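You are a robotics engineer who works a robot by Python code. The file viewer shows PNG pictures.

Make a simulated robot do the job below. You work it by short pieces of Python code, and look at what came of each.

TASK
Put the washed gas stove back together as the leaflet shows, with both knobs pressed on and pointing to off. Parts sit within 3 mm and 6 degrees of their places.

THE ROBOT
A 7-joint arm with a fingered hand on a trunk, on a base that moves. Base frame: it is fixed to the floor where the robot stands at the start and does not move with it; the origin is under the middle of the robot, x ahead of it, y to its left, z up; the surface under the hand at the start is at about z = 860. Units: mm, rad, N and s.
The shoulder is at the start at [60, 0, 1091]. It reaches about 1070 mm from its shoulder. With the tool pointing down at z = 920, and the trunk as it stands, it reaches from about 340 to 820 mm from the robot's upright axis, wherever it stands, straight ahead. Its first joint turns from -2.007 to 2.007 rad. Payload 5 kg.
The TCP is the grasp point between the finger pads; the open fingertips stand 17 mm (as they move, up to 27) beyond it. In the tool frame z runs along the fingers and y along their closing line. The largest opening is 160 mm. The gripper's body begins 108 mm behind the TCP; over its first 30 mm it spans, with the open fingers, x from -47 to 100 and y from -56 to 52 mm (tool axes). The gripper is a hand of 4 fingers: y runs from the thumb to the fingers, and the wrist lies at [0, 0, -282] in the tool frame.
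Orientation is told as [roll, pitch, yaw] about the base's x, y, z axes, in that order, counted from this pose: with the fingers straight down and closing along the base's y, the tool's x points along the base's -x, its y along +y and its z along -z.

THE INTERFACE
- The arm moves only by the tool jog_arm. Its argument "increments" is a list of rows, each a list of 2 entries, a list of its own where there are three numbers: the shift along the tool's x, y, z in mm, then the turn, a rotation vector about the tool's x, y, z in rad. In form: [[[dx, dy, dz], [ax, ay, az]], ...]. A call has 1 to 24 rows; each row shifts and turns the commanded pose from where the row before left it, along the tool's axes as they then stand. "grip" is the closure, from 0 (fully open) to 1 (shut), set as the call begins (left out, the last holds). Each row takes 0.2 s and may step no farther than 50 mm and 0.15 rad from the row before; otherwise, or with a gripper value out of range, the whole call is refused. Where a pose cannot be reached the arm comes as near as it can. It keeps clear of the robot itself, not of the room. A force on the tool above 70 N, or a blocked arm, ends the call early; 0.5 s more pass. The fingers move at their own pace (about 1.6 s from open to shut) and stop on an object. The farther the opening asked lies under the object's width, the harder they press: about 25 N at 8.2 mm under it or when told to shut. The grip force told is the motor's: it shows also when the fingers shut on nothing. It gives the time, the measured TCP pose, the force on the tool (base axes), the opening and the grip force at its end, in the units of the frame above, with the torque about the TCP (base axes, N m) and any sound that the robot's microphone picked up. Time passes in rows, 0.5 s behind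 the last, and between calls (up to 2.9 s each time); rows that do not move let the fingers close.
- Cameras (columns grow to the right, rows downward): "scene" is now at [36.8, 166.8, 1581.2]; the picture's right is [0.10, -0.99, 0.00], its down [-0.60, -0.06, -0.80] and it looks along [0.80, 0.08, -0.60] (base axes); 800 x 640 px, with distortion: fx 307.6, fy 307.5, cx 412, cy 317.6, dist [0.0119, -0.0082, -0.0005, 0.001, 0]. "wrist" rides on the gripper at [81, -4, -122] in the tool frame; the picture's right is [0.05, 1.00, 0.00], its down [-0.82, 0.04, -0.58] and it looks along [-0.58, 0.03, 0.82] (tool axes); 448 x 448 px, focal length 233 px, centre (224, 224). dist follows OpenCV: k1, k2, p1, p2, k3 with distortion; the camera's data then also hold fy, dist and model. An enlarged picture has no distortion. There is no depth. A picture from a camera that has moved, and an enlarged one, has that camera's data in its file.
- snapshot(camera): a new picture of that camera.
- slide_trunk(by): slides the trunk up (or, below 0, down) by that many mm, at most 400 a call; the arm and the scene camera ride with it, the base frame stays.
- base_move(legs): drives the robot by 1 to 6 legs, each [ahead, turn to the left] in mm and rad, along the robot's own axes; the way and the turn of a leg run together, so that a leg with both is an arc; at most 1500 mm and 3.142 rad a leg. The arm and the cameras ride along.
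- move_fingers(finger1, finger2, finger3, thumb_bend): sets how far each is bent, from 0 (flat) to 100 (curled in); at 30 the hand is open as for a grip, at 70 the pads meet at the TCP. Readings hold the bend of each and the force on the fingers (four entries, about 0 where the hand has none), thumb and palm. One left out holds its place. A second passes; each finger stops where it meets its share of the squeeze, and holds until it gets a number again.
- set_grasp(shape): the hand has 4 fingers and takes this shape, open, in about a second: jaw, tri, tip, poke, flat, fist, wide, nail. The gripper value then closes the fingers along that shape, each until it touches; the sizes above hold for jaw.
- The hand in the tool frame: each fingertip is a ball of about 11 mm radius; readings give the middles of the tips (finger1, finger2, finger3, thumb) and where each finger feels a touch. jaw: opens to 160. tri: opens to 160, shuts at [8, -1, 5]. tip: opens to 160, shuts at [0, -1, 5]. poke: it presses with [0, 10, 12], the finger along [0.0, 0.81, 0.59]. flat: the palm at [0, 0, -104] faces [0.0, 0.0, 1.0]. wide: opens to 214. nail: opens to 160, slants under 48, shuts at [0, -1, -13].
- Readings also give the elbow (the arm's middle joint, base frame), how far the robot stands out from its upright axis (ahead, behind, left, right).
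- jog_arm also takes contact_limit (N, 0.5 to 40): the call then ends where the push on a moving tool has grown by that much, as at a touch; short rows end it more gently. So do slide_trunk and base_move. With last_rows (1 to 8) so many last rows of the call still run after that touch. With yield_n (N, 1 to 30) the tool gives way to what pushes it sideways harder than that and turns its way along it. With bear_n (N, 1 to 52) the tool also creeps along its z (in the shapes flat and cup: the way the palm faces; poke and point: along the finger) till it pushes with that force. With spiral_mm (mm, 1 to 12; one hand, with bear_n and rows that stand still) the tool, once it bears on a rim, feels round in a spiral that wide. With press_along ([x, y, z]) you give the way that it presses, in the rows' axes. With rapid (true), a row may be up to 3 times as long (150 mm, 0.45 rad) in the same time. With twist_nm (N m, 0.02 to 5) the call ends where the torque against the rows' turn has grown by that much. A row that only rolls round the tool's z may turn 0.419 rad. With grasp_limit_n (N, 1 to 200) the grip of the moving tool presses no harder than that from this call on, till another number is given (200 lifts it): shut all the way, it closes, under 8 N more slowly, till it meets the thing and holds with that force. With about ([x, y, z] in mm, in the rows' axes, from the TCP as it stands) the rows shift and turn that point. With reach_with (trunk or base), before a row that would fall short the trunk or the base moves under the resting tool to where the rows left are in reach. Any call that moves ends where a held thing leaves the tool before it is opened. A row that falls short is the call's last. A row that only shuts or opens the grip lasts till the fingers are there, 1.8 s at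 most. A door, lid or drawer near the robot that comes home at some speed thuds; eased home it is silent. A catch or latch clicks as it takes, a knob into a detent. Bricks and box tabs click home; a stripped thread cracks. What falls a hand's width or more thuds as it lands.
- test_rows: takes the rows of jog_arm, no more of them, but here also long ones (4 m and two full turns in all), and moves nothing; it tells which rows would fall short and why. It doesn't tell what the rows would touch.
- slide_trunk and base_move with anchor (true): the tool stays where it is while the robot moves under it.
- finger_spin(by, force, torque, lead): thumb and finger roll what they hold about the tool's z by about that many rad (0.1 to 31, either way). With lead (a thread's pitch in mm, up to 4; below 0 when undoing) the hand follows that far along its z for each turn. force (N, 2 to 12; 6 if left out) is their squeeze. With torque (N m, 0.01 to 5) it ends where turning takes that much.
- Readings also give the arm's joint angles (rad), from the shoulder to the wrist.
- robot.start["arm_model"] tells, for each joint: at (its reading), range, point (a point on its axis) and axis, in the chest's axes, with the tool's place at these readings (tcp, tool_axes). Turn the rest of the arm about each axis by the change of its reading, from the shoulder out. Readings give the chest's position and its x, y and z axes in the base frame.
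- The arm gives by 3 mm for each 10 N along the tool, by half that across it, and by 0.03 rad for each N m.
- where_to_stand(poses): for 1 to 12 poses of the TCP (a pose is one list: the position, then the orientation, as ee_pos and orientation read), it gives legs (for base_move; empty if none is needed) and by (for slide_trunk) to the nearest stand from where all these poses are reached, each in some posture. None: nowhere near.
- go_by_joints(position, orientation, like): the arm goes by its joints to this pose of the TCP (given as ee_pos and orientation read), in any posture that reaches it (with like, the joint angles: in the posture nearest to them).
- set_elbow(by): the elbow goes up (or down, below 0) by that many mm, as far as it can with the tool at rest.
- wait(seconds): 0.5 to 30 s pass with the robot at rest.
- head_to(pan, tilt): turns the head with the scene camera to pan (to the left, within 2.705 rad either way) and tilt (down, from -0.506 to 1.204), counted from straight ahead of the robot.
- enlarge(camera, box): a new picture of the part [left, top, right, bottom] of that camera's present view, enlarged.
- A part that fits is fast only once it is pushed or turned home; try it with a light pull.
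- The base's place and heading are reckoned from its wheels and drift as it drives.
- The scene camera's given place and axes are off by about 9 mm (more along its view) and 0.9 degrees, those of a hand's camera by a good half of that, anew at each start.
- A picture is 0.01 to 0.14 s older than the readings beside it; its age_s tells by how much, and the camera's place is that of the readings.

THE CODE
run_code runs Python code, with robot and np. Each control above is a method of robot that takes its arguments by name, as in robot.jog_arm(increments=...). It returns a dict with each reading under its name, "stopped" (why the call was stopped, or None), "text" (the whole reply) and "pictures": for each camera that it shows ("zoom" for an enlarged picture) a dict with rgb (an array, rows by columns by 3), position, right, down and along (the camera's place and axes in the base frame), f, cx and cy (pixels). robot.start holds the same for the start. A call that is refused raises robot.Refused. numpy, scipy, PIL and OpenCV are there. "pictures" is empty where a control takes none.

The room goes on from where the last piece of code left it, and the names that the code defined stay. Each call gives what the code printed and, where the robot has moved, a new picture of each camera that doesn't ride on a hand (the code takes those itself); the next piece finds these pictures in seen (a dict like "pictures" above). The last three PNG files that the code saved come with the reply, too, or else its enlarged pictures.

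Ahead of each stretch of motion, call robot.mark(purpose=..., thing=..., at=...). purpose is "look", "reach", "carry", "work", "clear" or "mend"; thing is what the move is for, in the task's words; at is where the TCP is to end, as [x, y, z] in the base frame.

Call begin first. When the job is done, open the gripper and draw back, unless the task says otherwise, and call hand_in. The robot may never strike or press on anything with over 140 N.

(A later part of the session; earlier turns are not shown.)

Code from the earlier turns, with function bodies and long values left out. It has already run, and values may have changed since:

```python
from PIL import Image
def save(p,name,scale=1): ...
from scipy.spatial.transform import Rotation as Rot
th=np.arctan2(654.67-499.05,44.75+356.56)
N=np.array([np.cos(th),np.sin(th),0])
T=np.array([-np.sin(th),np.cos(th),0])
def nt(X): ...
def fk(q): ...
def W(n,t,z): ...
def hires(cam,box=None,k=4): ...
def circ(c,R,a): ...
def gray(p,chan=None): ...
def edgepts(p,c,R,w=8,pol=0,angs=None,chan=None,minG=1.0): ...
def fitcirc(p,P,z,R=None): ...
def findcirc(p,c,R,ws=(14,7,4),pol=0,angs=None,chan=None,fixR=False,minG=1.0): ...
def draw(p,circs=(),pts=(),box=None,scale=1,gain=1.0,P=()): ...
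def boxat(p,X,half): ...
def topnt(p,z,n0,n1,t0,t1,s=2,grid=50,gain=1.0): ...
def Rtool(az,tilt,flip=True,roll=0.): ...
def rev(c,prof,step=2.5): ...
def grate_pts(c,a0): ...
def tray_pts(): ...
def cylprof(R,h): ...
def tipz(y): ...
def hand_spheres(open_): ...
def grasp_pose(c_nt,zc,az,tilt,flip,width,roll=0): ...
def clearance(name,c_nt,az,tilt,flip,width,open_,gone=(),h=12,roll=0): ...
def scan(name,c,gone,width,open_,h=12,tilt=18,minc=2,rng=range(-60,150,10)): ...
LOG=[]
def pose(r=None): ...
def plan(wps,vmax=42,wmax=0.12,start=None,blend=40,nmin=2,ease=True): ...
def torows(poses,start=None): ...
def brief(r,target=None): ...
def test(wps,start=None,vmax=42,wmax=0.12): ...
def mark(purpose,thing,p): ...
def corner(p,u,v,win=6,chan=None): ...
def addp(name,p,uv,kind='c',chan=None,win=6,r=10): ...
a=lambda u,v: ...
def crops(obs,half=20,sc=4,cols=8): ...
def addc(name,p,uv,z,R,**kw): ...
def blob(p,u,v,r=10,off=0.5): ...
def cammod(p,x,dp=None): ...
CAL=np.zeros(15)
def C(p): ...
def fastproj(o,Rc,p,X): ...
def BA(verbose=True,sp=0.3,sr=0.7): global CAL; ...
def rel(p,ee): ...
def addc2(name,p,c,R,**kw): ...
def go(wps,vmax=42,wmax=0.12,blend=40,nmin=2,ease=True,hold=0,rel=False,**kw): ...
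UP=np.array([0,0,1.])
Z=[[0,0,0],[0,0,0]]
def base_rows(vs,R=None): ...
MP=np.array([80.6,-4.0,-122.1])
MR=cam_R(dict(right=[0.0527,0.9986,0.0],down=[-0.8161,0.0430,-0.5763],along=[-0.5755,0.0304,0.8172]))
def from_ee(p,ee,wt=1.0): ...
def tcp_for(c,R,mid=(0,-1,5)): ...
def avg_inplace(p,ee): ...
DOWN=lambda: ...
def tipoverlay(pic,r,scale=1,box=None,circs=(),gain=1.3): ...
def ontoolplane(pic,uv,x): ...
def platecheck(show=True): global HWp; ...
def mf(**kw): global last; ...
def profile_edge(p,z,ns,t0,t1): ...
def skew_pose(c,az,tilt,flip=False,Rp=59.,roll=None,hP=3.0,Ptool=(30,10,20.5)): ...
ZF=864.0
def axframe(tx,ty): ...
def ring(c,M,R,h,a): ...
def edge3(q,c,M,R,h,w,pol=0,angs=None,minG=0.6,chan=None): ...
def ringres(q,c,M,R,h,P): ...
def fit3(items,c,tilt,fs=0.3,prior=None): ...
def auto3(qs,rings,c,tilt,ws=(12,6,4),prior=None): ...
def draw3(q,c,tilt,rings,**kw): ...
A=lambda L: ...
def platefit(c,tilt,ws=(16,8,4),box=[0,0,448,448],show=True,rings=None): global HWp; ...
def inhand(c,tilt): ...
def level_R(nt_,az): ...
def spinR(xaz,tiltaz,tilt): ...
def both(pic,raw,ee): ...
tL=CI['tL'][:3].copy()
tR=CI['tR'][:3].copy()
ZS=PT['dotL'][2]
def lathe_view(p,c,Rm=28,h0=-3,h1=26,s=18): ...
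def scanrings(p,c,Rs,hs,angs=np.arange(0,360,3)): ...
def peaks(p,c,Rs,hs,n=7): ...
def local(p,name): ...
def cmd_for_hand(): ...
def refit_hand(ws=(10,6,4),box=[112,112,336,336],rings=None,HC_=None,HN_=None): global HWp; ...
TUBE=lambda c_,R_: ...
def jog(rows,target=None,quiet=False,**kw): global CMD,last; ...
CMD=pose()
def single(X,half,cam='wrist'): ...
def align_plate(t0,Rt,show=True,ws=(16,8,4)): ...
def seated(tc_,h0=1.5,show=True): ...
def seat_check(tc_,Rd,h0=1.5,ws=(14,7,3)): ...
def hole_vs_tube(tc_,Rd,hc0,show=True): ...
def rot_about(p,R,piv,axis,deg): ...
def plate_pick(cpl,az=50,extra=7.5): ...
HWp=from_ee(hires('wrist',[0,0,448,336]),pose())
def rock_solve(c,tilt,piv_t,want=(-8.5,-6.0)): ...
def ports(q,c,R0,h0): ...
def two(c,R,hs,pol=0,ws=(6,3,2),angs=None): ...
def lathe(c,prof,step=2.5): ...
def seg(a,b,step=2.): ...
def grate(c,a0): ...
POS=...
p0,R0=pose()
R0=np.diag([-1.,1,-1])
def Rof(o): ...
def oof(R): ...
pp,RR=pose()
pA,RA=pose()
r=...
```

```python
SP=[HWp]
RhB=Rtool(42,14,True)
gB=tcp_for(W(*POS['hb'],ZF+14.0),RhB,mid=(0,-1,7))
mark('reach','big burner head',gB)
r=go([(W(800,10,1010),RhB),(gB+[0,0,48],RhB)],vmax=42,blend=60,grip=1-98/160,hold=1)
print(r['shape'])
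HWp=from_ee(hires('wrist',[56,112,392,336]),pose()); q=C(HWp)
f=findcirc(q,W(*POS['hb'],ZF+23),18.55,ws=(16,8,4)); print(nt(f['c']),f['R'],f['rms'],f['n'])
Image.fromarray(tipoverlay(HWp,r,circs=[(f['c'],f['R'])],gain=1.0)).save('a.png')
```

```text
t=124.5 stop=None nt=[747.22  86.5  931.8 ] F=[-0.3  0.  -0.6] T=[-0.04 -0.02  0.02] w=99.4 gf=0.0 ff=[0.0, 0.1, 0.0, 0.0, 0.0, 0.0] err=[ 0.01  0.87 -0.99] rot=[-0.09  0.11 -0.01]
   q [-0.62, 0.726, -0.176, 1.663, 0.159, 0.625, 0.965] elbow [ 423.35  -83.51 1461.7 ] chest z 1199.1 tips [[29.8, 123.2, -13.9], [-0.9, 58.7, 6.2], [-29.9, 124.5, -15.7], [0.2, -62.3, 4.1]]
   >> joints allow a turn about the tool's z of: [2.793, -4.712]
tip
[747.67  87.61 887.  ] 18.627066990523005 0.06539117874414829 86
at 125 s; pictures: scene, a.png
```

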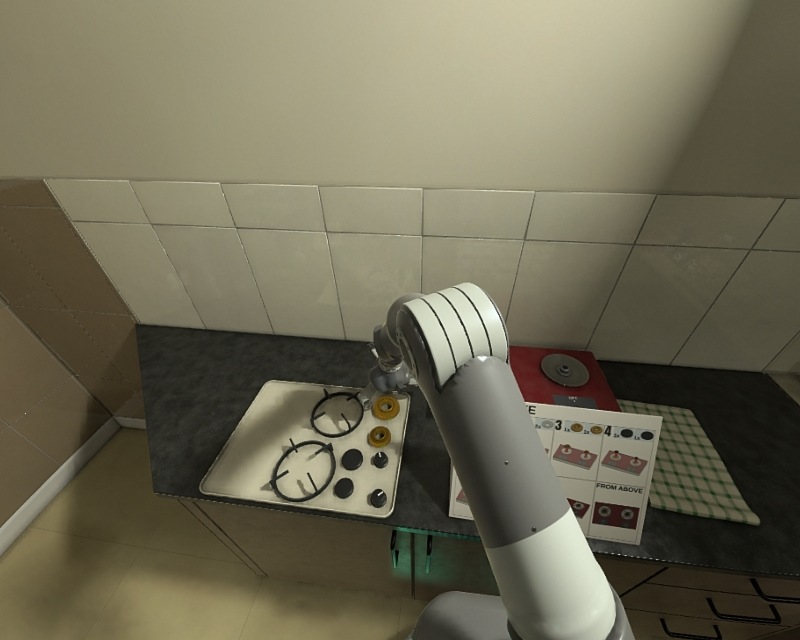

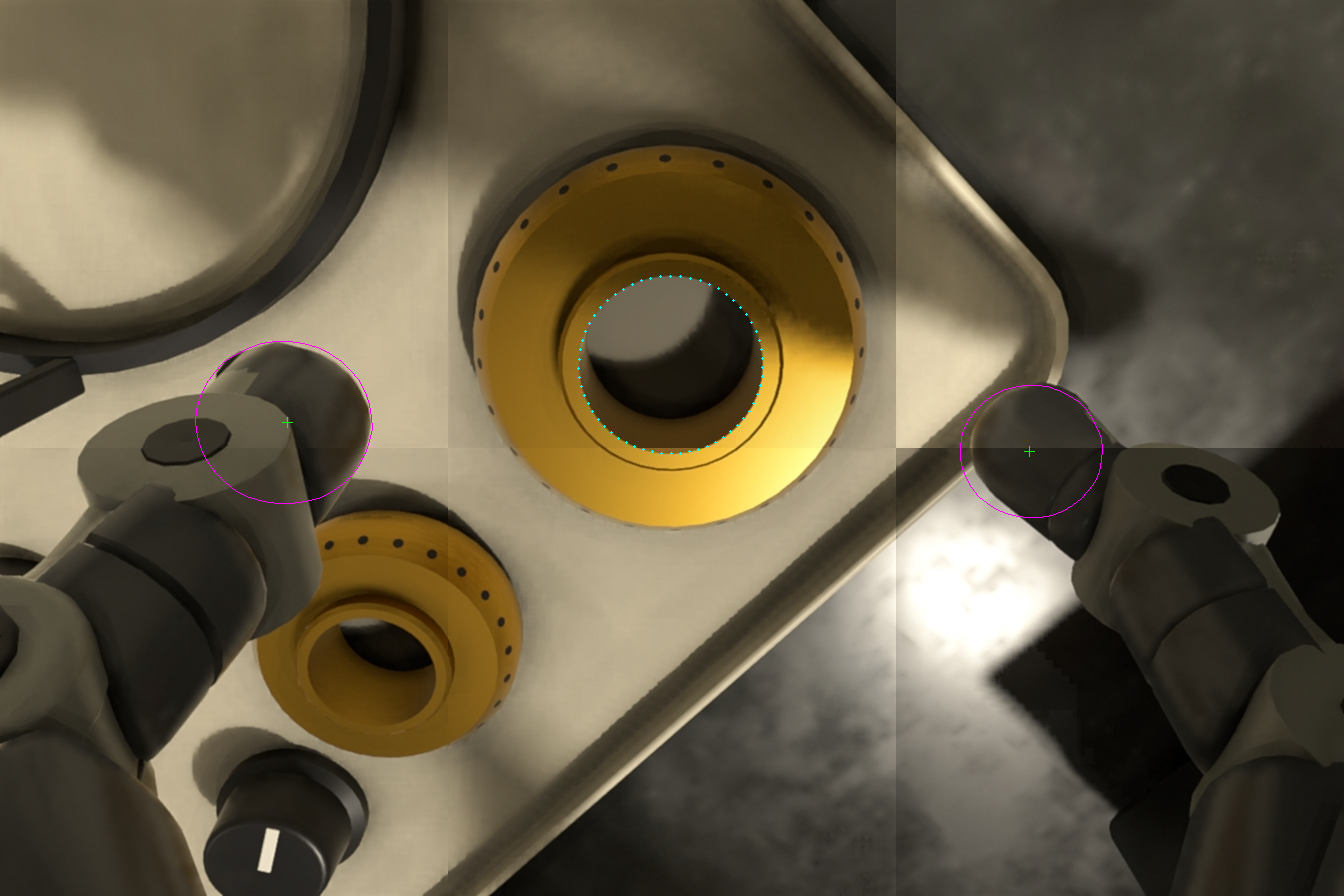

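```python
HB_hover=HWp
gB=tcp_for(W(747.7,87.6,ZF+14.2),RhB,mid=(-0.3,-0.8,5))
print(nt(gB))
r=go([(gB,RhB)],vmax=16,hold=1)
if abs(r['ft_force'][2])<2.5 and max(r['finger forces'])<0.6:
    r=jog([Z],grip=1-70/160,grasp_limit_n=22)
    print(r['touch'])
pic=from_ee(hires('wrist',[56,112,392,336]),pose())
Image.fromarray(tipoverlay(pic,r,gain=1.0)).save('a.png')
```

```text
[747.55  86.39 883.12]
t=125.8 stop=None nt=[746.77  86.45 882.5 ] F=[-0.2 -0.3 -0.3] T=[-0.03 -0.01  0.02] w=99.3 gf=0.0 ff=[0.0, 0.4, 0.0, 0.0, 0.0, 0.0] err=[-0.78  0.06 -0.62] rot=[-0.09  0.11 -0.06]
   q [-0.599, 0.812, -0.145, 1.656, 0.204, 0.534, 0.965] elbow [ 444.32  -73.95 1437.8 ] chest z 1199.1 tips [[29.8, 123.2, -13.9], [-0.9, 58.7, 6.2], [-29.9, 124.5, -15.7], [0.2, -62.3, 4.1]]
   >> touch: [-, [-5.5, 62.1, 18.1], -, -]
   >> joints allow a turn about the tool's z of: [2.793, -4.887]
t=127.1 stop=None nt=[746.57  86.21 882.5 ] F=[ 1.8 -0.9  0. ] T=[-0.05 -0.03 -0.01] w=74.4 gf=16.7 ff=[0.1, 20.4, 0.0, 0.0, 18.5, 0.0]
   q [-0.599, 0.812, -0.145, 1.656, 0.206, 0.532, 0.965] elbow [ 443.46  -76.72 1437.9 ] chest z 1199.1 tips [[29.2, 107.2, -1.1], [0.0, 46.5, 6.2], [-29.9, 113.8, -6.7], [-0.8, -52.9, 4.1]]
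   >> mean force: [0.68, -0.36, 0.4]
   >> touch: [-, [-0.3, 38.8, 6.7], -, [1.5, -43.0, 4.0]]
   >> joints allow a turn about the tool's z of: [2.793, -4.887]
[None, [-0.3, 38.8, 6.7], None, [1.5, -43.0, 4.0]]
at 127 s; pictures: scene, a.png
```

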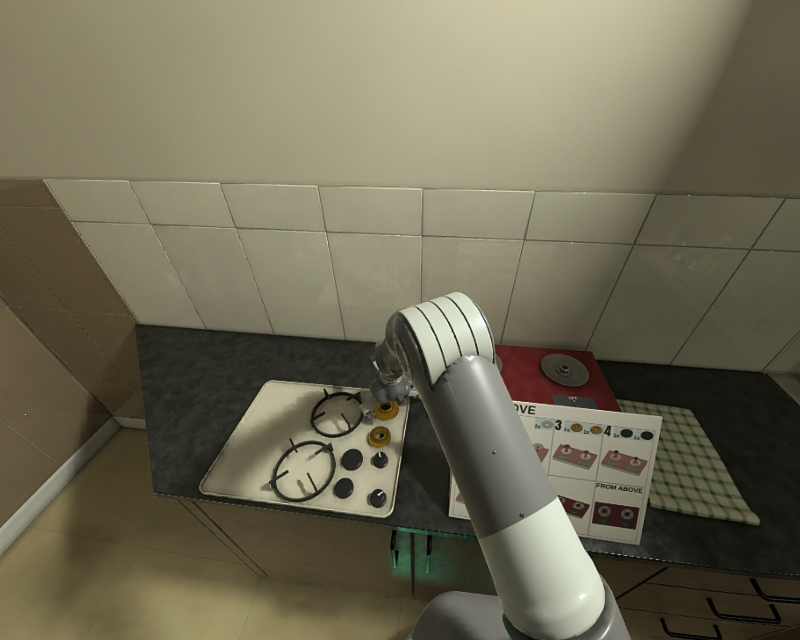

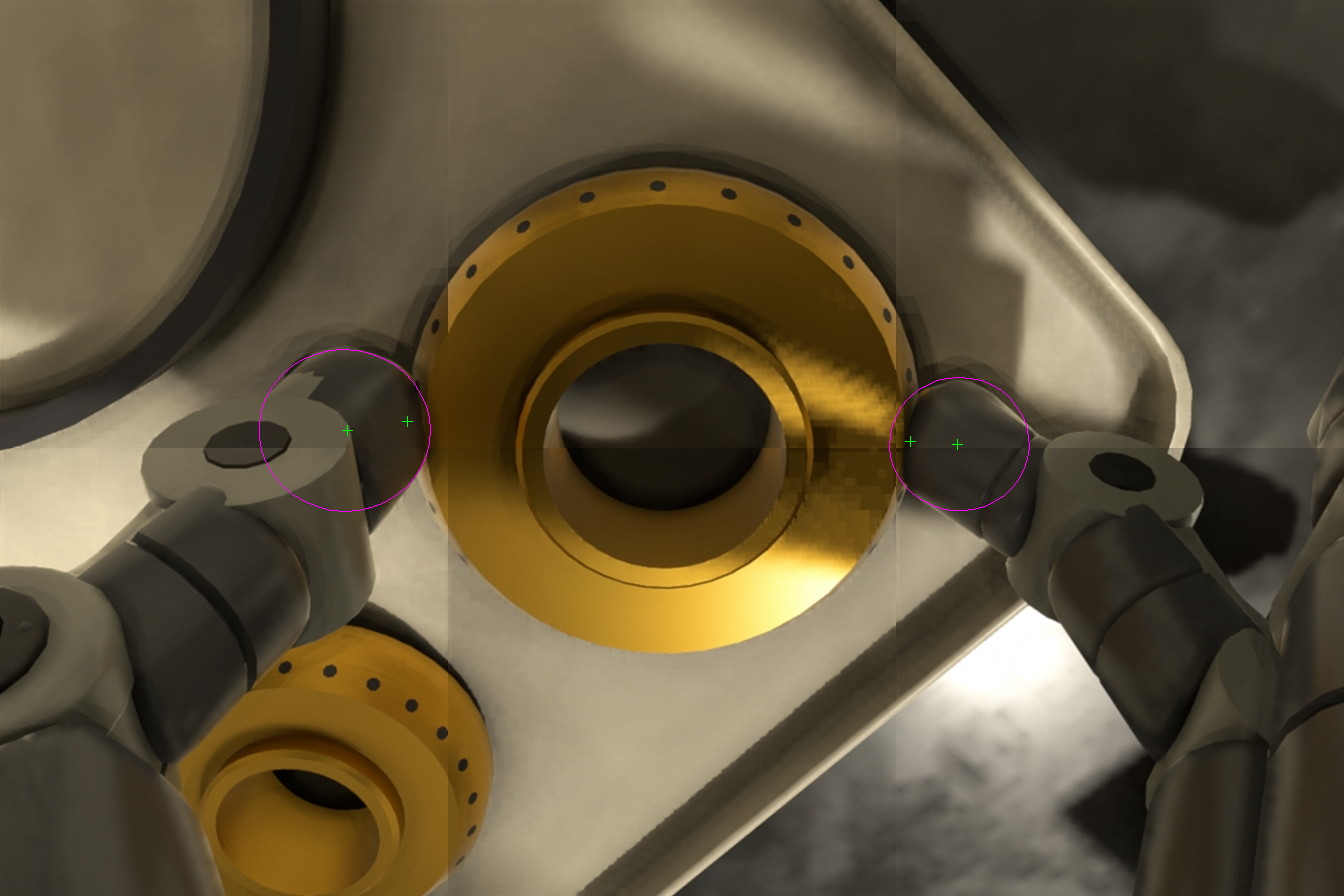

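```python
q=C(pic); f=findcirc(q,W(747.7,87.6,ZF+23),18.55,ws=(16,8,4)); print(nt(f['c']),f['R'],f['rms'],f['n'])
c0=f['c']*[1,1,0]+[0,0,ZF]
print(peaks(pic,c0,np.arange(15,45,0.2),np.arange(-3,27,0.5),12))
pA,RA=pose(); HC=RA.T@(c0-pA); HN=RA.T@UP; print('head base in tool',HC,HN)
HB_grip=pic
mark('carry','big burner head',tcp_for([tL[0],tL[1],ZS+5],RA,HC))
r=go([(pA+[0,0,32],RA)],vmax=10,hold=1)
pic=from_ee(hires('wrist',[56,112,392,336]),pose())
d=np.abs(pic['rgb'].astype(int)-HB_grip['rgb'])
pB,RB=pose(); f2=findcirc(C(pic),pB+RB@(HC+23*HN),18.55,ws=(16,8,4)); print(RB.T@(f2['c']-pB)-23*HN,f2['R'],f2['rms'])
Image.fromarray(tipoverlay(pic,r,gain=1.0,circs=[(f2['c'],f2['R'])])).save('a.png')
```

```text
[745.74  88.01 887.  ] 18.56757717531605 0.05308285616528249 90
[(23.0, 22.0, 6.1), (18.6, 23.0, 5.7), (22.0, 24.0, 5.5), (37.8, 18.0, 5.2), (42.0, 11.0, 4.6), (18.4, 1.5, 4.0), (22.0, 16.5, 4.0), (39.6, 15.0, 3.7), (22.8, 15.0, 3.6), (40.4, 13.5, 3.4), (20.8, 18.5, 3.4), (25.4, 16.5, 3.2)]
head base in tool [-3.9  -1.87 18.1 ] [ 0.24 -0.   -0.97]
t=129.0 stop=None nt=[747.36  86.87 916.1 ] F=[-0.1 -0.5 -3.2] T=[ 0.   -0.01  0.  ] w=88.0 gf=21.2 ff=[0.0, 14.8, 0.0, 0.0, 14.8, 0.0] err=[0.79 0.66 1.6 ] rot=[0.03 0.05 0.01]
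   q [-0.614, 0.756, -0.166, 1.662, 0.178, 0.593, 0.963] elbow [ 429.93  -82.31 1455.4 ] chest z 1199.1 tips [[29.6, 95.8, 3.9], [0.0, 46.5, 6.2], [-29.7, 95.2, 4.5], [-0.8, -52.9, 4.1]]
   >> touch: [-, [-0.4, 37.8, 5.7], -, [0.4, -42.8, 3.8]]
   >> joints allow a turn about the tool's z of: [2.793, -4.887]
[-4.12 -1.73 18.04] 18.644261797904374 0.06975980310275959
at 129 s; pictures: scene, a.png
```

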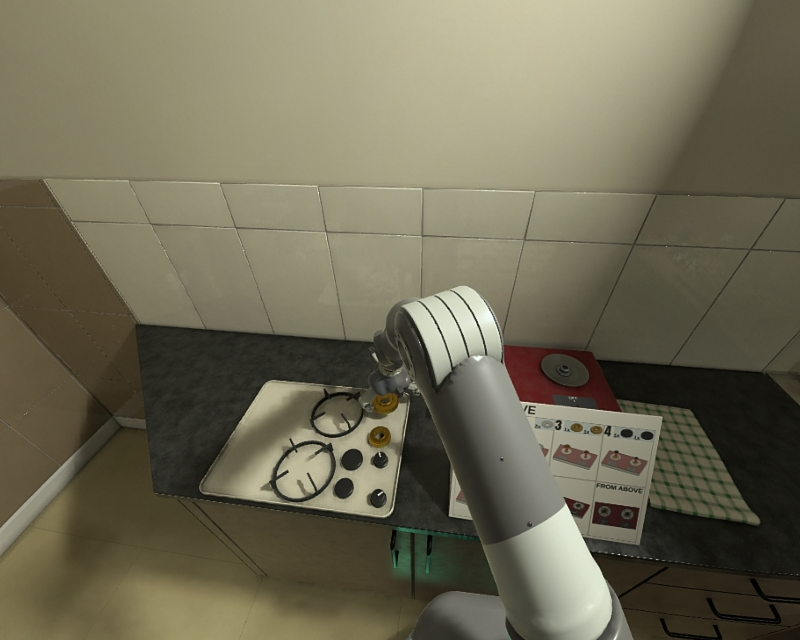

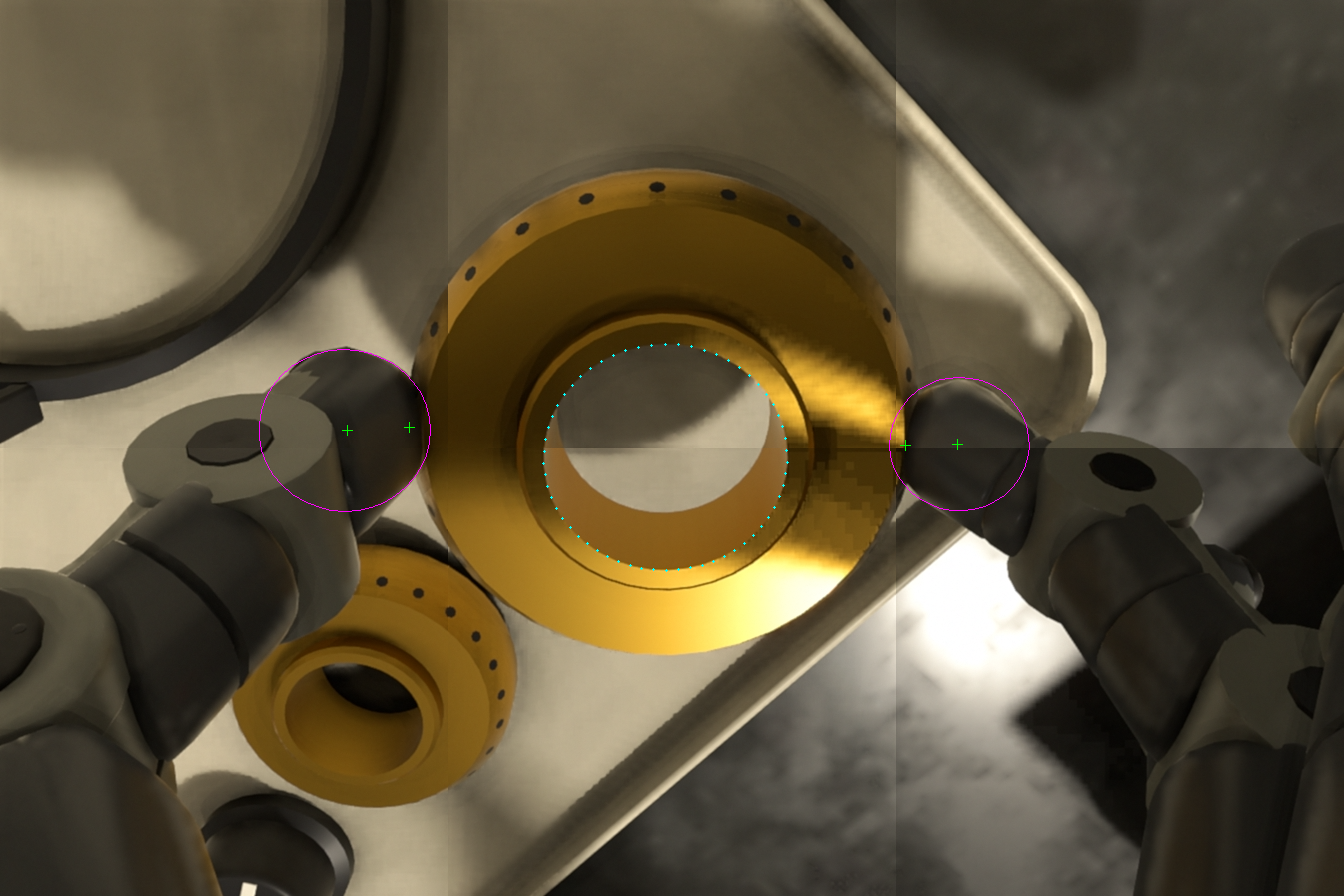

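```python
for l in LOG:
    print(l['clock'],l['shape'],l['gripper_width'],l['grip_force'],l.get('bend'),l['finger forces'],[np.round(t[1:]).astype(int).tolist() for t in l['fingertips']])
```

```text
13.4 tip 159.8 0.1 [3.0, 30.0, 3.0, 30.0] [0.0, 0.0, 0.0, 0.0, 0.0, 0.0] [[122, -12], [90, 6], [122, -12], [-93, 4]]
16.7 tip 159.8 0.0 [3.0, 30.0, 3.0, 30.0] [0.0, 0.0, 0.1, 0.0, 0.0, 0.0] [[122, -12], [90, 6], [122, -12], [-93, 4]]
22.8 tip 159.8 0.0 [3.0, 30.0, 3.0, 30.0] [0.1, 0.0, 0.0, 0.0, 0.0, 0.0] [[122, -12], [90, 6], [122, -12], [-92, 5]]
24.1 tip 135.9 8.6 [4.0, 37.0, 4.0, 35.0] [0.0, 0.6, 0.2, 0.0, 0.3, 0.0] [[121, -11], [76, 7], [122, -11], [-85, 4]]
26.0 tip 80.0 11.7 [18.0, 55.0, 17.0, 46.0] [0.0, 0.1, 0.0, 0.0, 0.0, 0.1] [[104, 1], [40, 6], [105, 0], [-54, 5]]
30.7 tip 159.5 0.1 [2.0, 30.0, 1.0, 30.0] [0.0, 0.1, 0.0, 0.0, 0.0, 0.1] [[123, -14], [91, 7], [126, -15], [-92, 4]]
33.9 tip 157.4 0.1 [1.0, 30.0, 1.0, 30.0] [0.0, 0.6, 0.0, 0.0, 0.6, 0.0] [[123, -14], [90, 4], [126, -15], [-93, 4]]
34.4 tip 159.9 0.1 [1.0, 30.0, 1.0, 28.0] [0.0, 1.0, 0.0, 0.0, 0.6, 0.1] [[123, -14], [90, 6], [126, -15], [-93, 4]]
36.9 tip 132.6 6.0 [7.0, 37.0, 6.0, 35.0] [0.0, 6.3, 0.0, 0.1, 5.0, 0.0] [[119, -10], [75, 6], [120, -10], [-83, 3]]
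38.6 tip 134.9 3.3 [15.0, 38.0, 15.0, 35.0] [0.0, 5.3, 0.0, 0.0, 3.2, 0.0] [[110, -3], [75, 6], [109, -5], [-83, 3]]
40.6 tip 114.4 3.8 [15.0, 44.0, 14.0, 39.0] [0.0, 0.1, 0.0, 0.0, 0.0, 0.0] [[110, -3], [63, 7], [111, -4], [-74, 5]]
43.1 tip 154.6 0.1 [2.0, 31.0, 1.0, 31.0] [0.0, 0.1, 0.0, 0.0, 0.0, 0.1] [[124, -15], [89, 6], [124, -16], [-91, 3]]
45.1 tip 154.6 0.0 [2.0, 31.0, 1.0, 31.0] [0.0, 0.7, 0.0, 0.0, 0.0, 0.0] [[124, -15], [89, 6], [124, -16], [-91, 3]]
47.0 tip 130.6 1.2 [2.0, 38.0, 1.0, 35.0] [0.0, 4.5, 0.0, 0.0, 2.7, 0.0] [[124, -15], [75, 5], [124, -16], [-86, 4]]
49.1 tip 134.3 4.7 [13.0, 38.0, 23.0, 34.0] [1.4, 9.7, 0.1, 0.1, 7.1, 0.1] [[110, -4], [75, 5], [100, 2], [-85, 3]]
50.0 fingers 192.5 7.8 [5.0, 37.0, 15.0, 36.0] [0.0, 8.7, 0.0, 0.1, 6.7, 0.0] [[121, -11], [75, 5], [109, -3], [-84, 3]]
50.8 fingers 193.5 6.0 [3.0, 38.0, 0.0, 36.0] [0.0, 6.5, 0.0, 0.0, 5.1, 0.0] [[122, -12], [75, 5], [126, -16], [-84, 3]]
51.8 fingers 191.7 8.3 [3.0, 37.0, 0.0, 36.0] [0.0, 7.9, 0.0, 0.1, 8.8, 0.0] [[122, -12], [75, 5], [128, -17], [-82, 4]]
53.3 fingers 191.0 6.7 [3.0, 37.0, 0.0, 36.0] [0.0, 6.7, 0.0, 0.1, 7.3, 0.1] [[122, -12], [75, 5], [128, -17], [-82, 4]]
55.0 fingers 183.7 2.5 [3.0, 42.0, 0.0, 38.0] [0.0, 1.6, 0.0, 0.1, 3.9, 0.0] [[122, -12], [66, 6], [128, -17], [-74, 6]]
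57.2 fingers 180.4 5.3 [3.0, 43.0, 0.0, 39.0] [0.1, 5.3, 0.0, 0.0, 5.4, 0.1] [[122, -12], [64, 6], [128, -17], [-70, 7]]
58.7 tip 159.8 0.1 [3.0, 30.0, 2.0, 30.0] [0.0, 0.0, 0.0, 0.0, 0.0, 0.0] [[121, -12], [90, 6], [124, -14], [-93, 4]]
60.0 fingers 163.7 0.0 [32.0, 5.0, 24.0, 22.0] [0.1, 0.0, 0.1, 0.0, 0.0, 0.1] [[83, 12], [121, -12], [98, 4], [-94, 4]]
63.0 fingers 107.0 0.1 [60.0, 3.0, 30.0, 30.0] [0.0, 0.0, 0.1, 0.0, 0.1, 0.1] [[25, 15], [123, -14], [91, 6], [-94, 4]]
68.9 fingers 91.4 3.6 [71.0, 3.0, 30.0, 30.0] [6.5, 0.0, 0.0, 0.0, 0.0, 0.1] [[10, 4], [123, -14], [91, 6], [-94, 4]]
70.0 fingers 92.4 2.4 [71.0, 3.0, 30.0, 30.0] [4.7, 0.1, 0.1, 0.0, 0.0, 0.0] [[10, 3], [123, -14], [91, 6], [-94, 4]]
71.3 fingers 80.2 15.3 [71.0, 3.0, 37.0, 34.0] [4.2, 0.1, 11.8, 0.0, 13.8, 0.0] [[10, 3], [123, -14], [75, 10], [-80, 8]]
74.3 fingers 80.0 8.1 [71.0, 3.0, 38.0, 36.0] [0.3, 0.1, 8.1, 0.1, 8.0, 0.0] [[9, 5], [123, -14], [74, 10], [-81, 6]]
79.2 fingers 79.9 8.1 [71.0, 3.0, 38.0, 36.0] [0.0, 0.0, 7.8, 0.0, 7.8, 0.0] [[9, 5], [123, -14], [74, 10], [-81, 6]]
82.3 fingers 79.9 7.7 [71.0, 3.0, 38.0, 36.0] [0.1, 0.0, 7.8, 0.0, 7.7, 0.1] [[9, 5], [123, -14], [74, 10], [-81, 6]]
84.6 fingers 79.9 9.0 [71.0, 3.0, 38.0, 36.0] [0.1, 0.0, 9.3, 0.0, 7.9, 0.1] [[9, 5], [123, -14], [74, 10], [-81, 6]]
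85.4 fingers 79.8 8.4 [71.0, 3.0, 38.0, 37.0] [0.1, 0.0, 8.7, 0.1, 7.6, 0.0] [[9, 5], [123, -14], [74, 10], [-81, 5]]
86.3 fingers 79.8 8.9 [71.0, 3.0, 38.0, 37.0] [0.1, 0.0, 8.7, 0.1, 7.5, 0.0] [[9, 5], [123, -14], [74, 10], [-81, 5]]
87.2 fingers 79.1 2.2 [71.0, 3.0, 36.0, 35.0] [0.1, 0.1, 2.4, 0.0, 2.3, 0.0] [[9, 5], [123, -14], [78, 10], [-80, 7]]
89.1 fingers 79.0 2.0 [71.0, 3.0, 36.0, 35.0] [0.2, 0.0, 2.7, 0.1, 2.3, 0.0] [[9, 5], [123, -14], [78, 10], [-80, 7]]
89.8 fingers 79.0 2.8 [71.0, 3.0, 36.0, 35.0] [0.1, 0.0, 2.5, 0.1, 2.4, 0.0] [[9, 5], [123, -14], [78, 10], [-80, 7]]
91.1 fingers 88.8 0.0 [71.0, 3.0, 28.0, 32.0] [0.0, 0.0, 0.1, 0.0, 0.0, 0.0] [[8, 3], [123, -14], [94, 5], [-90, 4]]
92.0 fingers 87.1 0.0 [71.0, 3.0, 30.0, 31.0] [0.1, 0.0, 0.1, 0.1, 0.0, 0.0] [[8, 3], [123, -14], [92, 6], [-89, 5]]
95.3 fingers 90.0 0.1 [71.0, 3.0, 30.0, 31.0] [0.0, 0.0, 0.1, 0.1, 0.0, 0.0] [[8, 3], [123, -14], [92, 6], [-92, 4]]
99.3 fingers 90.0 0.0 [71.0, 3.0, 30.0, 31.0] [0.0, 0.0, 0.0, 0.0, 0.0, 0.0] [[8, 3], [123, -14], [92, 6], [-92, 4]]
103.0 fingers 86.3 2.9 [72.0, 3.0, 30.0, 31.0] [6.7, 0.1, 0.1, 0.1, 0.1, 0.1] [[4, 3], [123, -14], [92, 6], [-92, 4]]
104.5 fingers 88.2 3.5 [72.0, 3.0, 30.0, 31.0] [7.9, 0.0, 0.0, 0.0, 0.0, 0.0] [[6, 5], [123, -14], [92, 6], [-92, 4]]
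105.8 fingers 75.3 18.0 [72.0, 3.0, 36.0, 34.0] [8.9, 0.0, 10.6, 0.0, 16.9, 0.0] [[5, 5], [123, -14], [77, 11], [-80, 8]]
107.7 fingers 76.8 11.0 [71.0, 3.0, 35.0, 35.0] [0.1, 0.0, 11.0, 0.0, 11.0, 0.0] [[9, 4], [123, -14], [79, 10], [-78, 8]]
112.6 fingers 76.9 10.8 [71.0, 3.0, 35.0, 35.0] [0.0, 0.0, 10.9, 0.0, 10.9, 0.0] [[9, 4], [123, -14], [77, 10], [-78, 8]]
114.7 fingers 76.9 11.1 [71.0, 3.0, 35.0, 35.0] [0.0, 0.1, 10.8, 0.0, 10.8, 0.1] [[9, 4], [123, -14], [77, 10], [-78, 8]]
116.4 fingers 77.2 9.4 [71.0, 3.0, 35.0, 35.0] [0.0, 0.1, 9.5, 0.0, 9.5, 0.1] [[9, 4], [123, -14], [78, 10], [-78, 8]]
117.7 fingers 76.4 1.2 [71.0, 3.0, 35.0, 34.0] [0.0, 0.0, 0.7, 0.1, 1.0, 0.0] [[9, 4], [123, -14], [78, 10], [-78, 9]]
119.0 fingers 77.7 0.1 [71.0, 3.0, 30.0, 31.0] [0.0, 0.0, 0.0, 0.0, 0.6, 0.0] [[9, 4], [123, -14], [87, 10], [-79, 10]]
120.4 fingers 103.6 0.0 [71.0, 3.0, 30.0, 27.0] [0.0, 0.1, 0.0, 0.1, 0.0, 0.0] [[9, 4], [123, -14], [88, 10], [-106, -3]]
121.9 fingers 102.5 0.1 [71.0, 3.0, 22.0, 24.0] [0.0, 0.0, 0.1, 0.0, 0.0, 0.0] [[9, 4], [123, -14], [100, 4], [-105, -1]]
124.5 tip 99.4 0.0 [1.0, 46.0, 1.0, 45.0] [0.0, 0.1, 0.0, 0.0, 0.0, 0.0] [[123, -14], [59, 6], [124, -16], [-62, 4]]
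125.8 tip 99.3 0.0 [1.0, 46.0, 1.0, 45.0] [0.0, 0.4, 0.0, 0.0, 0.0, 0.0] [[123, -14], [59, 6], [124, -16], [-62, 4]]
127.1 tip 74.4 16.7 [15.0, 53.0, 12.0, 50.0] [0.1, 20.4, 0.0, 0.0, 18.5, 0.0] [[107, -1], [46, 6], [114, -7], [-53, 4]]
129.0 tip 88.0 21.2 [26.0, 52.0, 27.0, 46.0] [0.0, 14.8, 0.0, 0.0, 14.8, 0.0] [[96, 4], [46, 6], [95, 4], [-53, 4]]
at 129 s; pictures: none, as the robot has not moved
```

```python
HC=np.array([-4.05,-1.8,18.05])
RpL=level_R(HN,38)
hov=tcp_for([tL[0],tL[1],tL[2]+7],RpL,HC)
r=go([(W(790,10,995),RpL),(hov+nt([0,0,0])+W(-8,12,22),RpL),(hov,RpL)],vmax=36,blend=50,hold=1)
HEADB=[(18.6,23,0),(37.8,18,0),(23.0,22,0)]
def head_vs_tube(tc_,Rd,Rh,rings,show=True):
    p_,R_=pose(); base=p_+R_@HC; nrm=R_@HN
    pic=single(base+12*nrm,46 if Rh>16 else 38); q=C(pic)
    t0=np.cross(UP,nrm)[:2]
    top=findcirc(q,base+23*nrm,Rh,ws=(10,5,3)); o=q['position']; tc=o+(top['c']-o)*Rh/top['R']
    print('top ring',nt(top['c']),round(top['R'],2),round(top['rms'],2),'base in tool',R_.T@(top['c']-p_)-23*HN)
    return pic,q,top['c']-23*nrm
pic,q,base=head_vs_tube(tL,13,18.6,HEADB)
Image.fromarray(draw(q,circs=[(tL,13),(base,18.5)],scale=2.4,gain=1.4)).save('a.png')
```

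```text
t=132.1 stop=None nt=[ 922.83 -202.44  974.7 ] F=[ 0.5 -0.5 -3.2] T=[-0.02  0.   -0.03] w=88.8 gf=22.4 ff=[0.1, 20.1, 0.0, 0.0, 20.0, 0.1] err=[-0.81  0.54  1.34] rot=[ 0.21 -0.32 -0.25]
   q [-0.073, 0.869, -0.168, 1.26, 0.106, 0.99, 0.442] elbow [ 512.44 -224.67 1419.5 ] chest z 1199.1 tips [[30.5, 94.6, 3.9], [-0.3, 45.0, 6.7], [-29.7, 95.2, 4.5], [-0.8, -52.9, 4.1]]
   >> touch: [-, [0.4, 38.1, 5.9], -, [1.2, -42.3, 3.9]]
   >> joints allow a turn about the tool's z of: [3.142, -4.014]
top ring [ 921.95 -200.63  979.21] 18.53 0.1 base in tool [-4.04 -1.94 18.05]
at 132 s; pictures: scene, a.png
```

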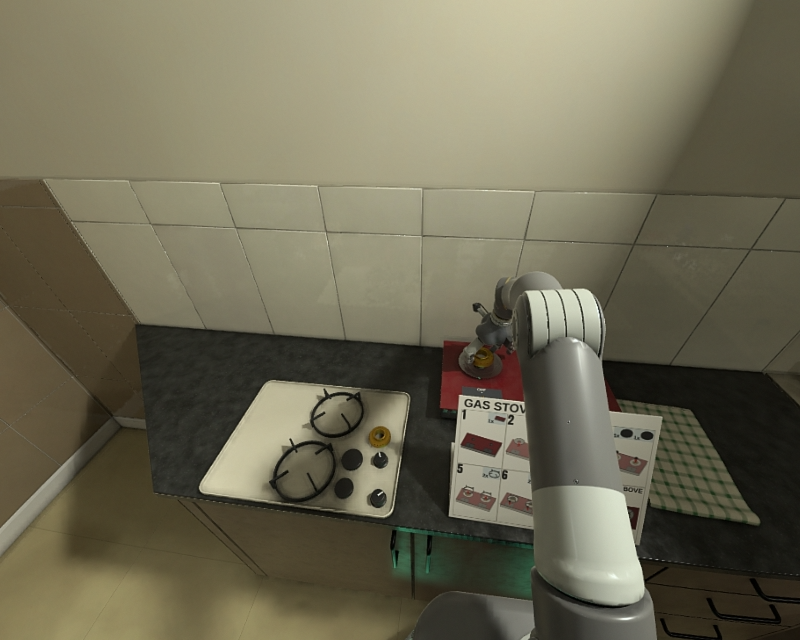

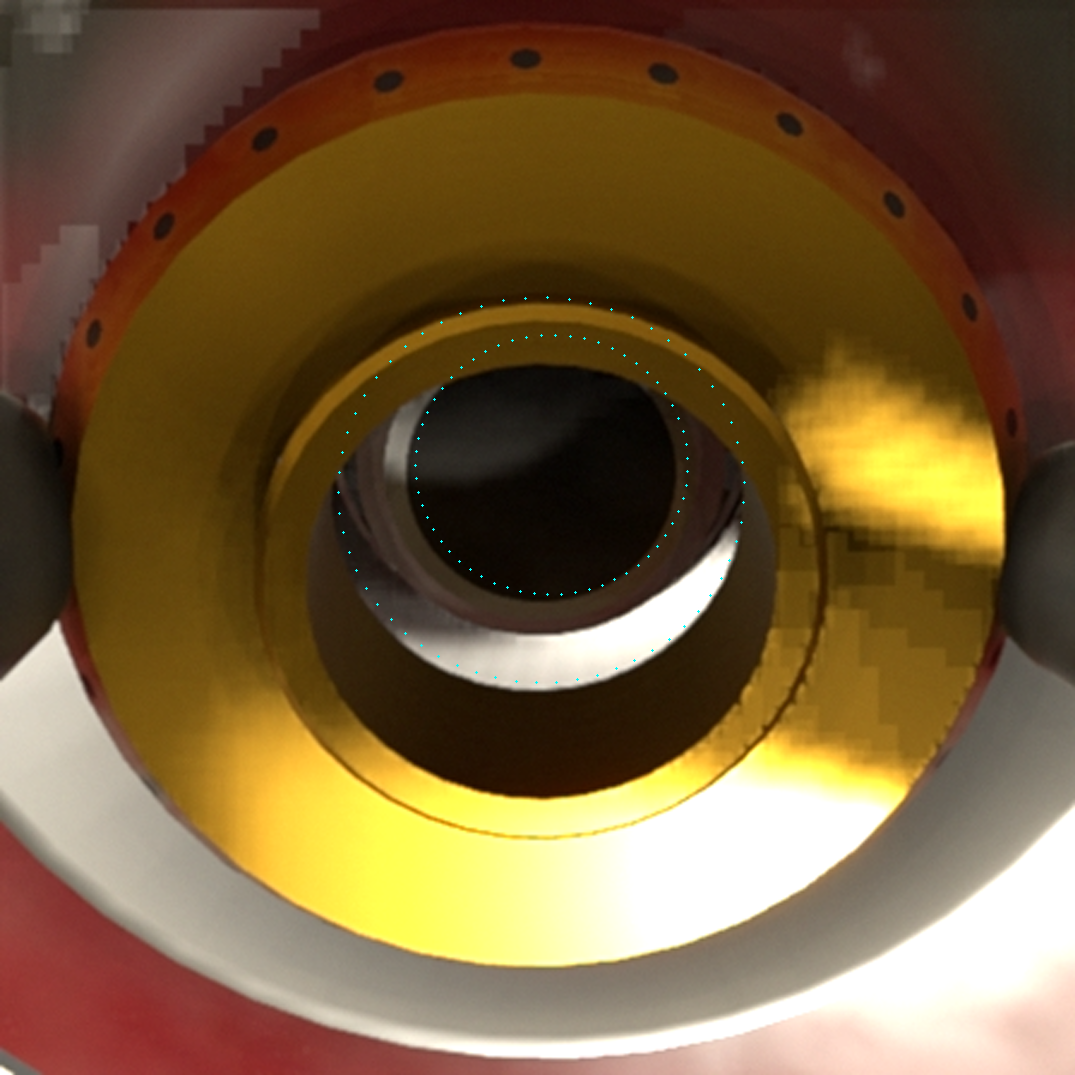

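```python
def tube_off(q,tc_,Rd,base,az,span=100):
    a0=az+180+np.degrees(th)
    t=findcirc(q,tc_,Rd,ws=(8,4,3),pol=1,minG=0.2,angs=np.arange(a0-span,a0+span,3))
    t2=findcirc(q,t['c'],Rd,ws=(3,2),pol=1,minG=0.2,angs=np.arange(a0-span,a0+span,3),fixR=True)
    print('tube',nt(t['c']),round(t['R'],2),round(t['rms'],2),t['n'],'fixR',nt(t2['c']),round(t2['rms'],2),'| head base',nt(base),'offset',nt(t['c']-base))
    return t,(t['c']-base)*[1,1,0]
t,off=tube_off(q,tL,13,base,38)
b=findcirc(q,base+[0,0,2],18.5,ws=(6,3),pol=-1,angs=np.arange(239-55,239+55,3),fixR=True); print(nt(b['c']),b['rms'])
Image.fromarray(draw(q,P=[t['P'],b['P']],scale=2.4,gain=1.8)).save('a.png')
```

```text
tube [ 921.6  -201.05  947.87] 12.9 0.01 67 fixR [ 921.7  -200.98  947.87] 0.06 | head base [ 922.1  -200.6   956.21] offset [-0.5  -0.45 -8.34]
[ 921.92 -200.19  958.21] 0.03056969778586369
at 132 s; pictures: a.png
```

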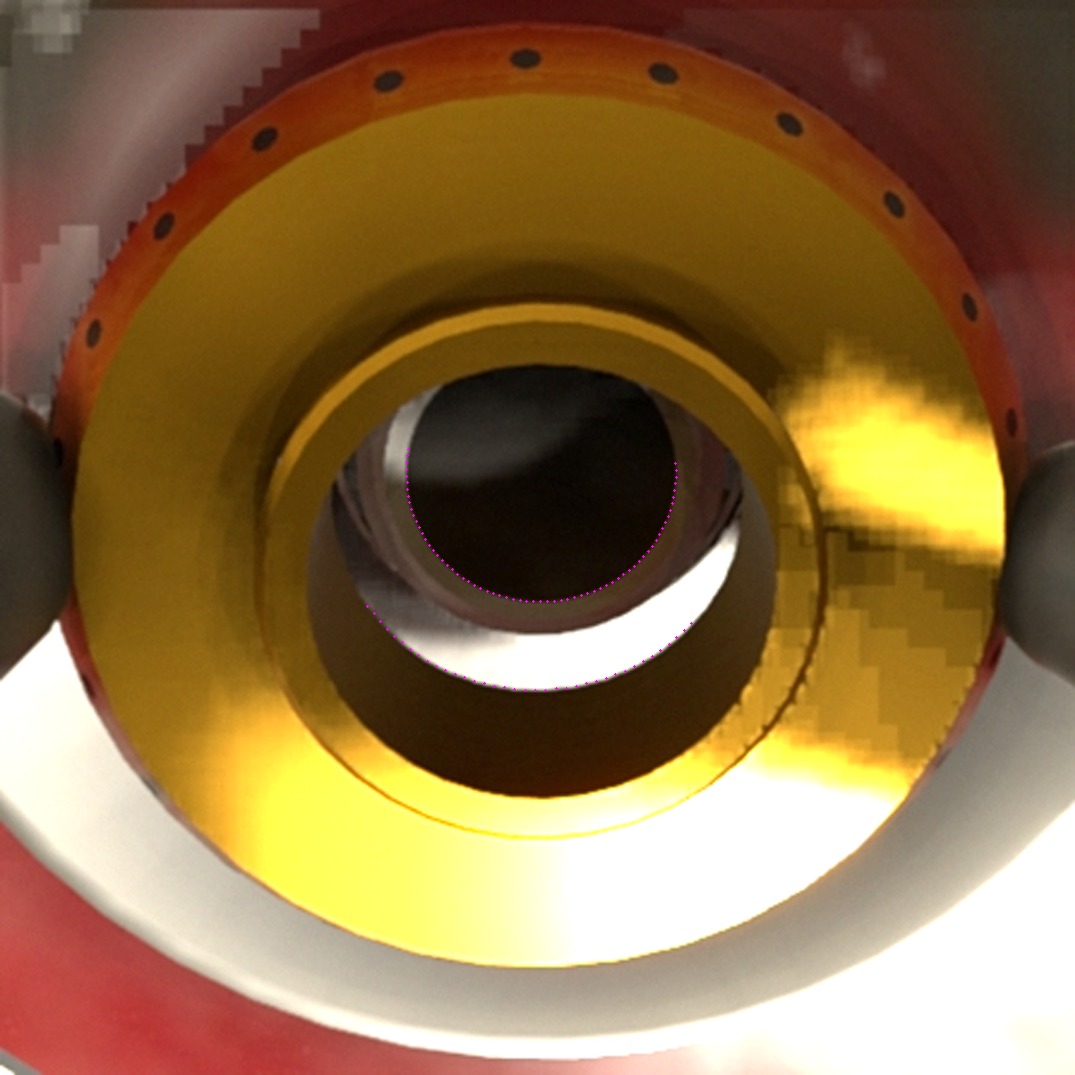

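```python
vs=[off+[0,0,-3]]+[[0,0,-3.]]*5+[[0,0,-1.5]]*5
r=jog(base_rows(vs),contact_limit=6)
pic,q,base=head_vs_tube(tL,13,18.6,HEADB); print('base above glass',base[2]-ZS)
t,off=tube_off(q,tL,13,base,38)
Image.fromarray(draw(q,P=[t['P']],scale=2.4,gain=1.6)).save('a.png')
```

```text
t=135.0 stop=stopped in row 11: the force on the tool changed by as much as was asked; the commanded pose now lies on the row's line, as far along as the tool got nt=[ 923.2  -203.98  951.6 ] F=[ 1.2  0.6 -1.6] T=[ 0.    0.02 -0.01] w=88.8 gf=22.1 ff=[0.1, 20.4, 0.1, 0.1, 21.0, 0.0]
   q [-0.066, 0.901, -0.159, 1.262, 0.126, 0.955, 0.442] elbow [ 518.96 -223.34 1408.3 ] chest z 1199.0 tips [[30.5, 94.6, 3.9], [-0.3, 45.0, 6.7], [-29.7, 95.2, 4.5], [-0.8, -52.9, 4.1]]
   >> touch: [-, [0.4, 38.6, 5.5], -, [-0.4, -44.2, 5.2]]
   >> joints allow a turn about the tool's z of: [3.142, -4.014]
   >> stopped in row 11: the force on the tool changed by as much as was asked; the commanded pose now lies on the row's line, as far along as the tool got
top ring [ 922.32 -202.19  956.11] 18.56 0.09 base in tool [-4.07 -1.95 18.04]
base above glass 4.393078414620732
tube [ 921.92 -202.04  947.87] 12.84 0.02 67 fixR [ 922.06 -201.91  947.87] 0.09 | head base [ 922.34 -202.11  933.11] offset [-0.43  0.08 14.76]
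at 135 s; pictures: scene, a.png
```

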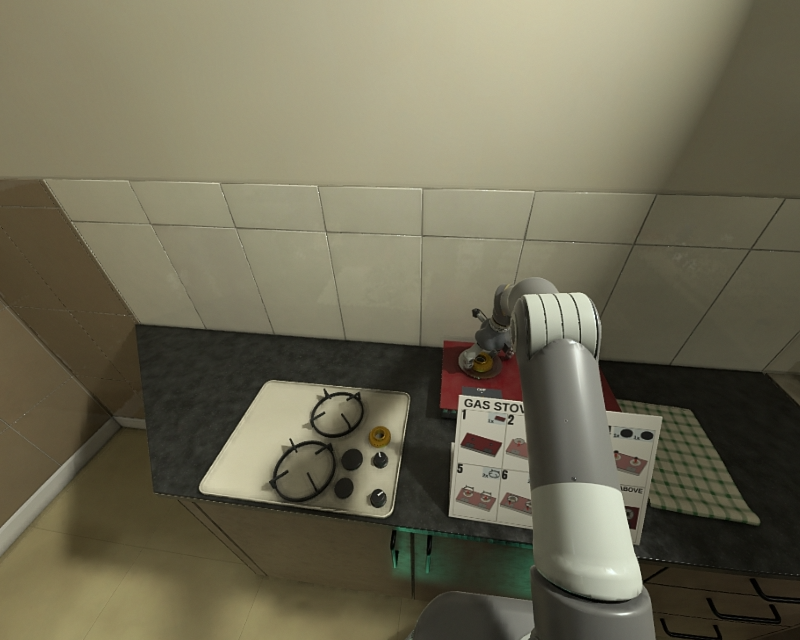

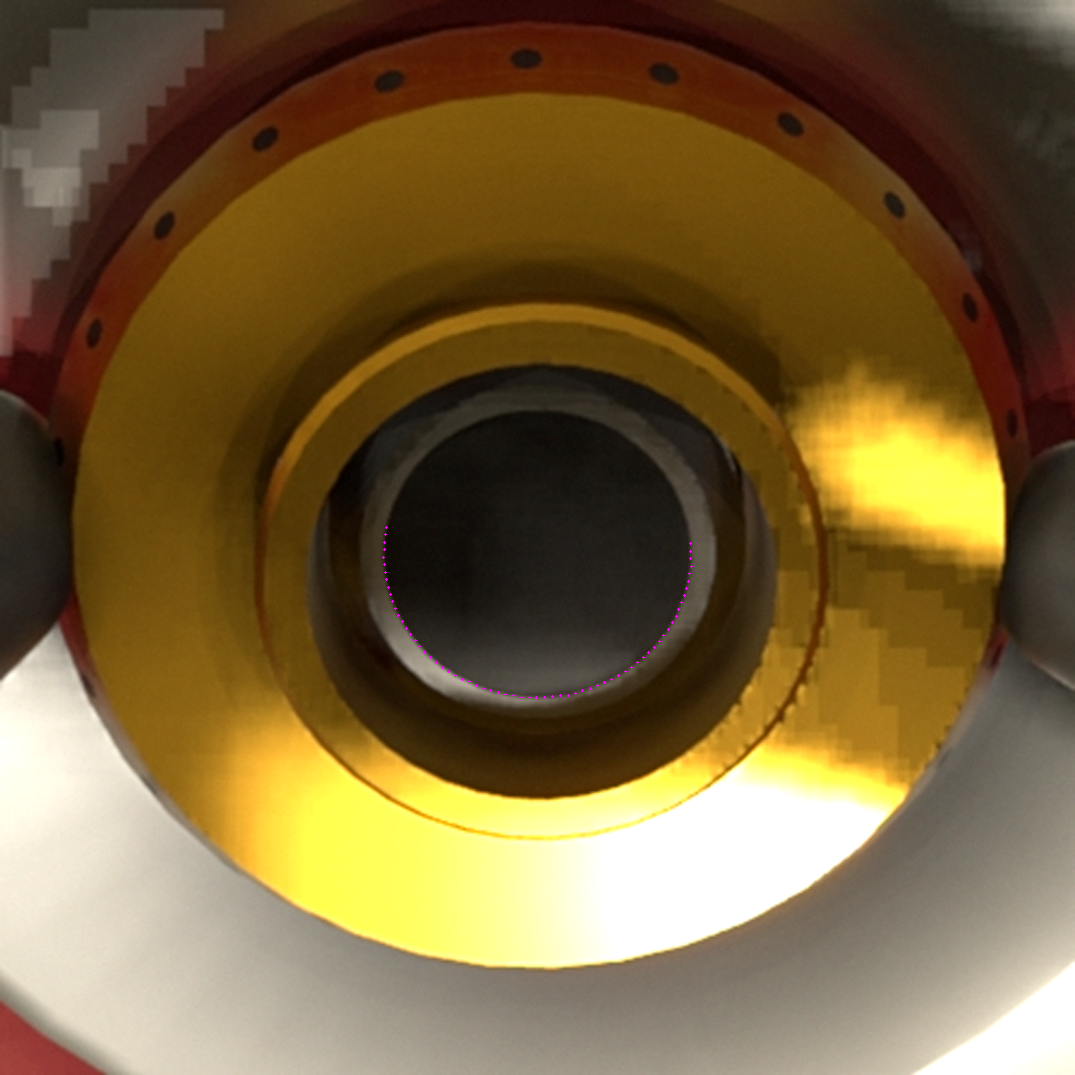

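```python
pA,RA=pose()
mark('clear','big burner head',pA+[0,0,45])
r=jog([Z],grip=1-91/160)
if max(r['finger forces'])<1.5:
    RhS=Rtool(30,14,True)
    gS=tcp_for(W(*POS['hs'],ZF+14.8),RhS,mid=(-0.3,-0.8,5))
    r=go([(pA+[0,0,42],RA)],vmax=20,ease=True)
    pic=single(np.array([tL[0],tL[1],ZS+20]),50); q=C(pic)
    f=findcirc(q,[tL[0],tL[1],ZS+28],18.6,ws=(10,5,3)); t=findcirc(q,tL,13,ws=(8,4,3),pol=1,minG=0.2)
    print('head top',nt(f['c']),f['R'],'tube',nt(t['c']),t['R'])
    save(pic,'b.png',1.5)
    mark('reach','small burner head',gS)
    r=go([(W(850,-60,1005),RA),(W(700,60,985),RhS),(gS+[0,0,46],RhS)],vmax=42,blend=60,grip=1-80/160,hold=1)
    HWp=from_ee(hires('wrist',[56,112,392,336]),pose()); q=C(HWp)
    f=findcirc(q,W(*POS['hs'],ZF+23),14.55,ws=(16,8,4)); print(nt(f['c']),f['R'],f['rms'],f['n'])
    Image.fromarray(tipoverlay(HWp,r,circs=[(f['c'],f['R'])],gain=1.0)).save('a.png')
```

```text
t=135.8 stop=None nt=[ 923.4  -203.74  951.8 ] F=[ 0.1 -0.4  1. ] T=[0.   0.04 0.03] w=94.8 gf=4.3 ff=[0.0, 1.2, 0.0, 0.1, 4.3, 0.0]
   q [-0.066, 0.902, -0.159, 1.26, 0.126, 0.955, 0.442] elbow [ 518.96 -223.34 1408.3 ] chest z 1199.1 tips [[30.5, 94.6, 3.9], [0.0, 48.6, 5.7], [-29.7, 95.2, 4.5], [0.1, -54.1, 3.5]]
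   >> mean force: [-0.19, -0.14, -0.02]
   >> touch: [-, [-0.8, 38.0, 6.2], -, [-3.6, -50.2, 11.1]]
   >> joints allow a turn about the tool's z of: [3.142, -4.014]
at 136 s; pictures: scene
```

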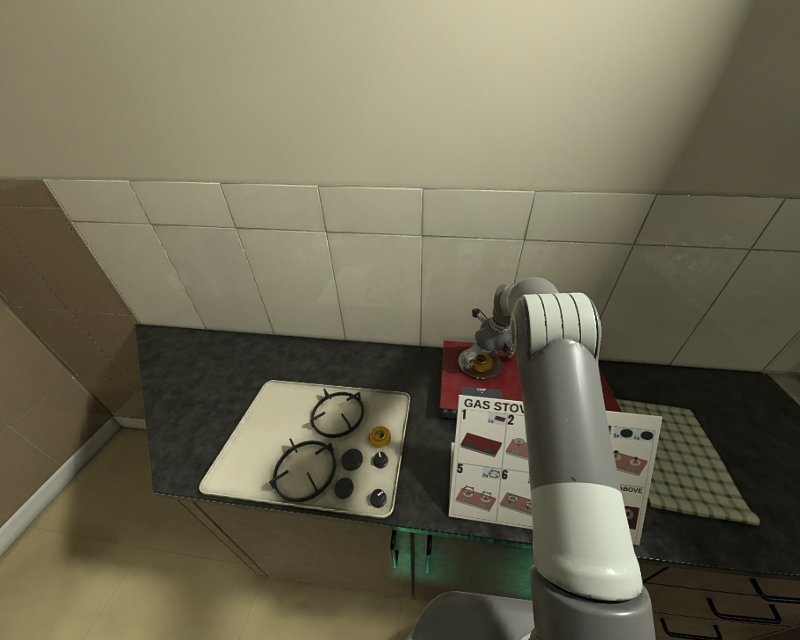

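```python
r=jog(base_rows([[0,0,d] for d in (0.5,1,2,4,9,14,12)]),grip=1-98/160)
pic=single(np.array([tL[0],tL[1],ZS+20]),80); q=C(pic)
f=findcirc(q,[tL[0],tL[1],ZS+28],18.6,ws=(10,5,3)); t=findcirc(q,tL,13,ws=(6,4,3),pol=1,minG=0.2)
print('head top',nt(f['c']),f['R'],'tube',nt(t['c']),t['R'])
save(pic,'b.png',2)
```

```text
t=137.7 stop=None nt=[ 923.47 -203.01  993.3 ] F=[ 0.5 -0.8 -0.1] T=[-0.02  0.    0.03] w=97.2 gf=0.0 ff=[0.0, 0.0, 0.0, 0.0, 0.0, 0.0]
   q [-0.075, 0.846, -0.175, 1.25, 0.089, 1.031, 0.438] elbow [ 508.39 -224.6  1425.3 ] chest z 1199.1 tips [[30.2, 124.4, -13.7], [0.2, 58.9, 6.2], [-29.4, 124.6, -15.0], [-0.2, -60.6, 4.6]]
   >> joints allow a turn about the tool's z of: [3.142, -4.014]
head top [ 922.46 -201.56  956.72] 17.334507122900924 tube [ 922.58 -200.88  947.87] 12.75852157135886
at 138 s; pictures: scene, b.png
```

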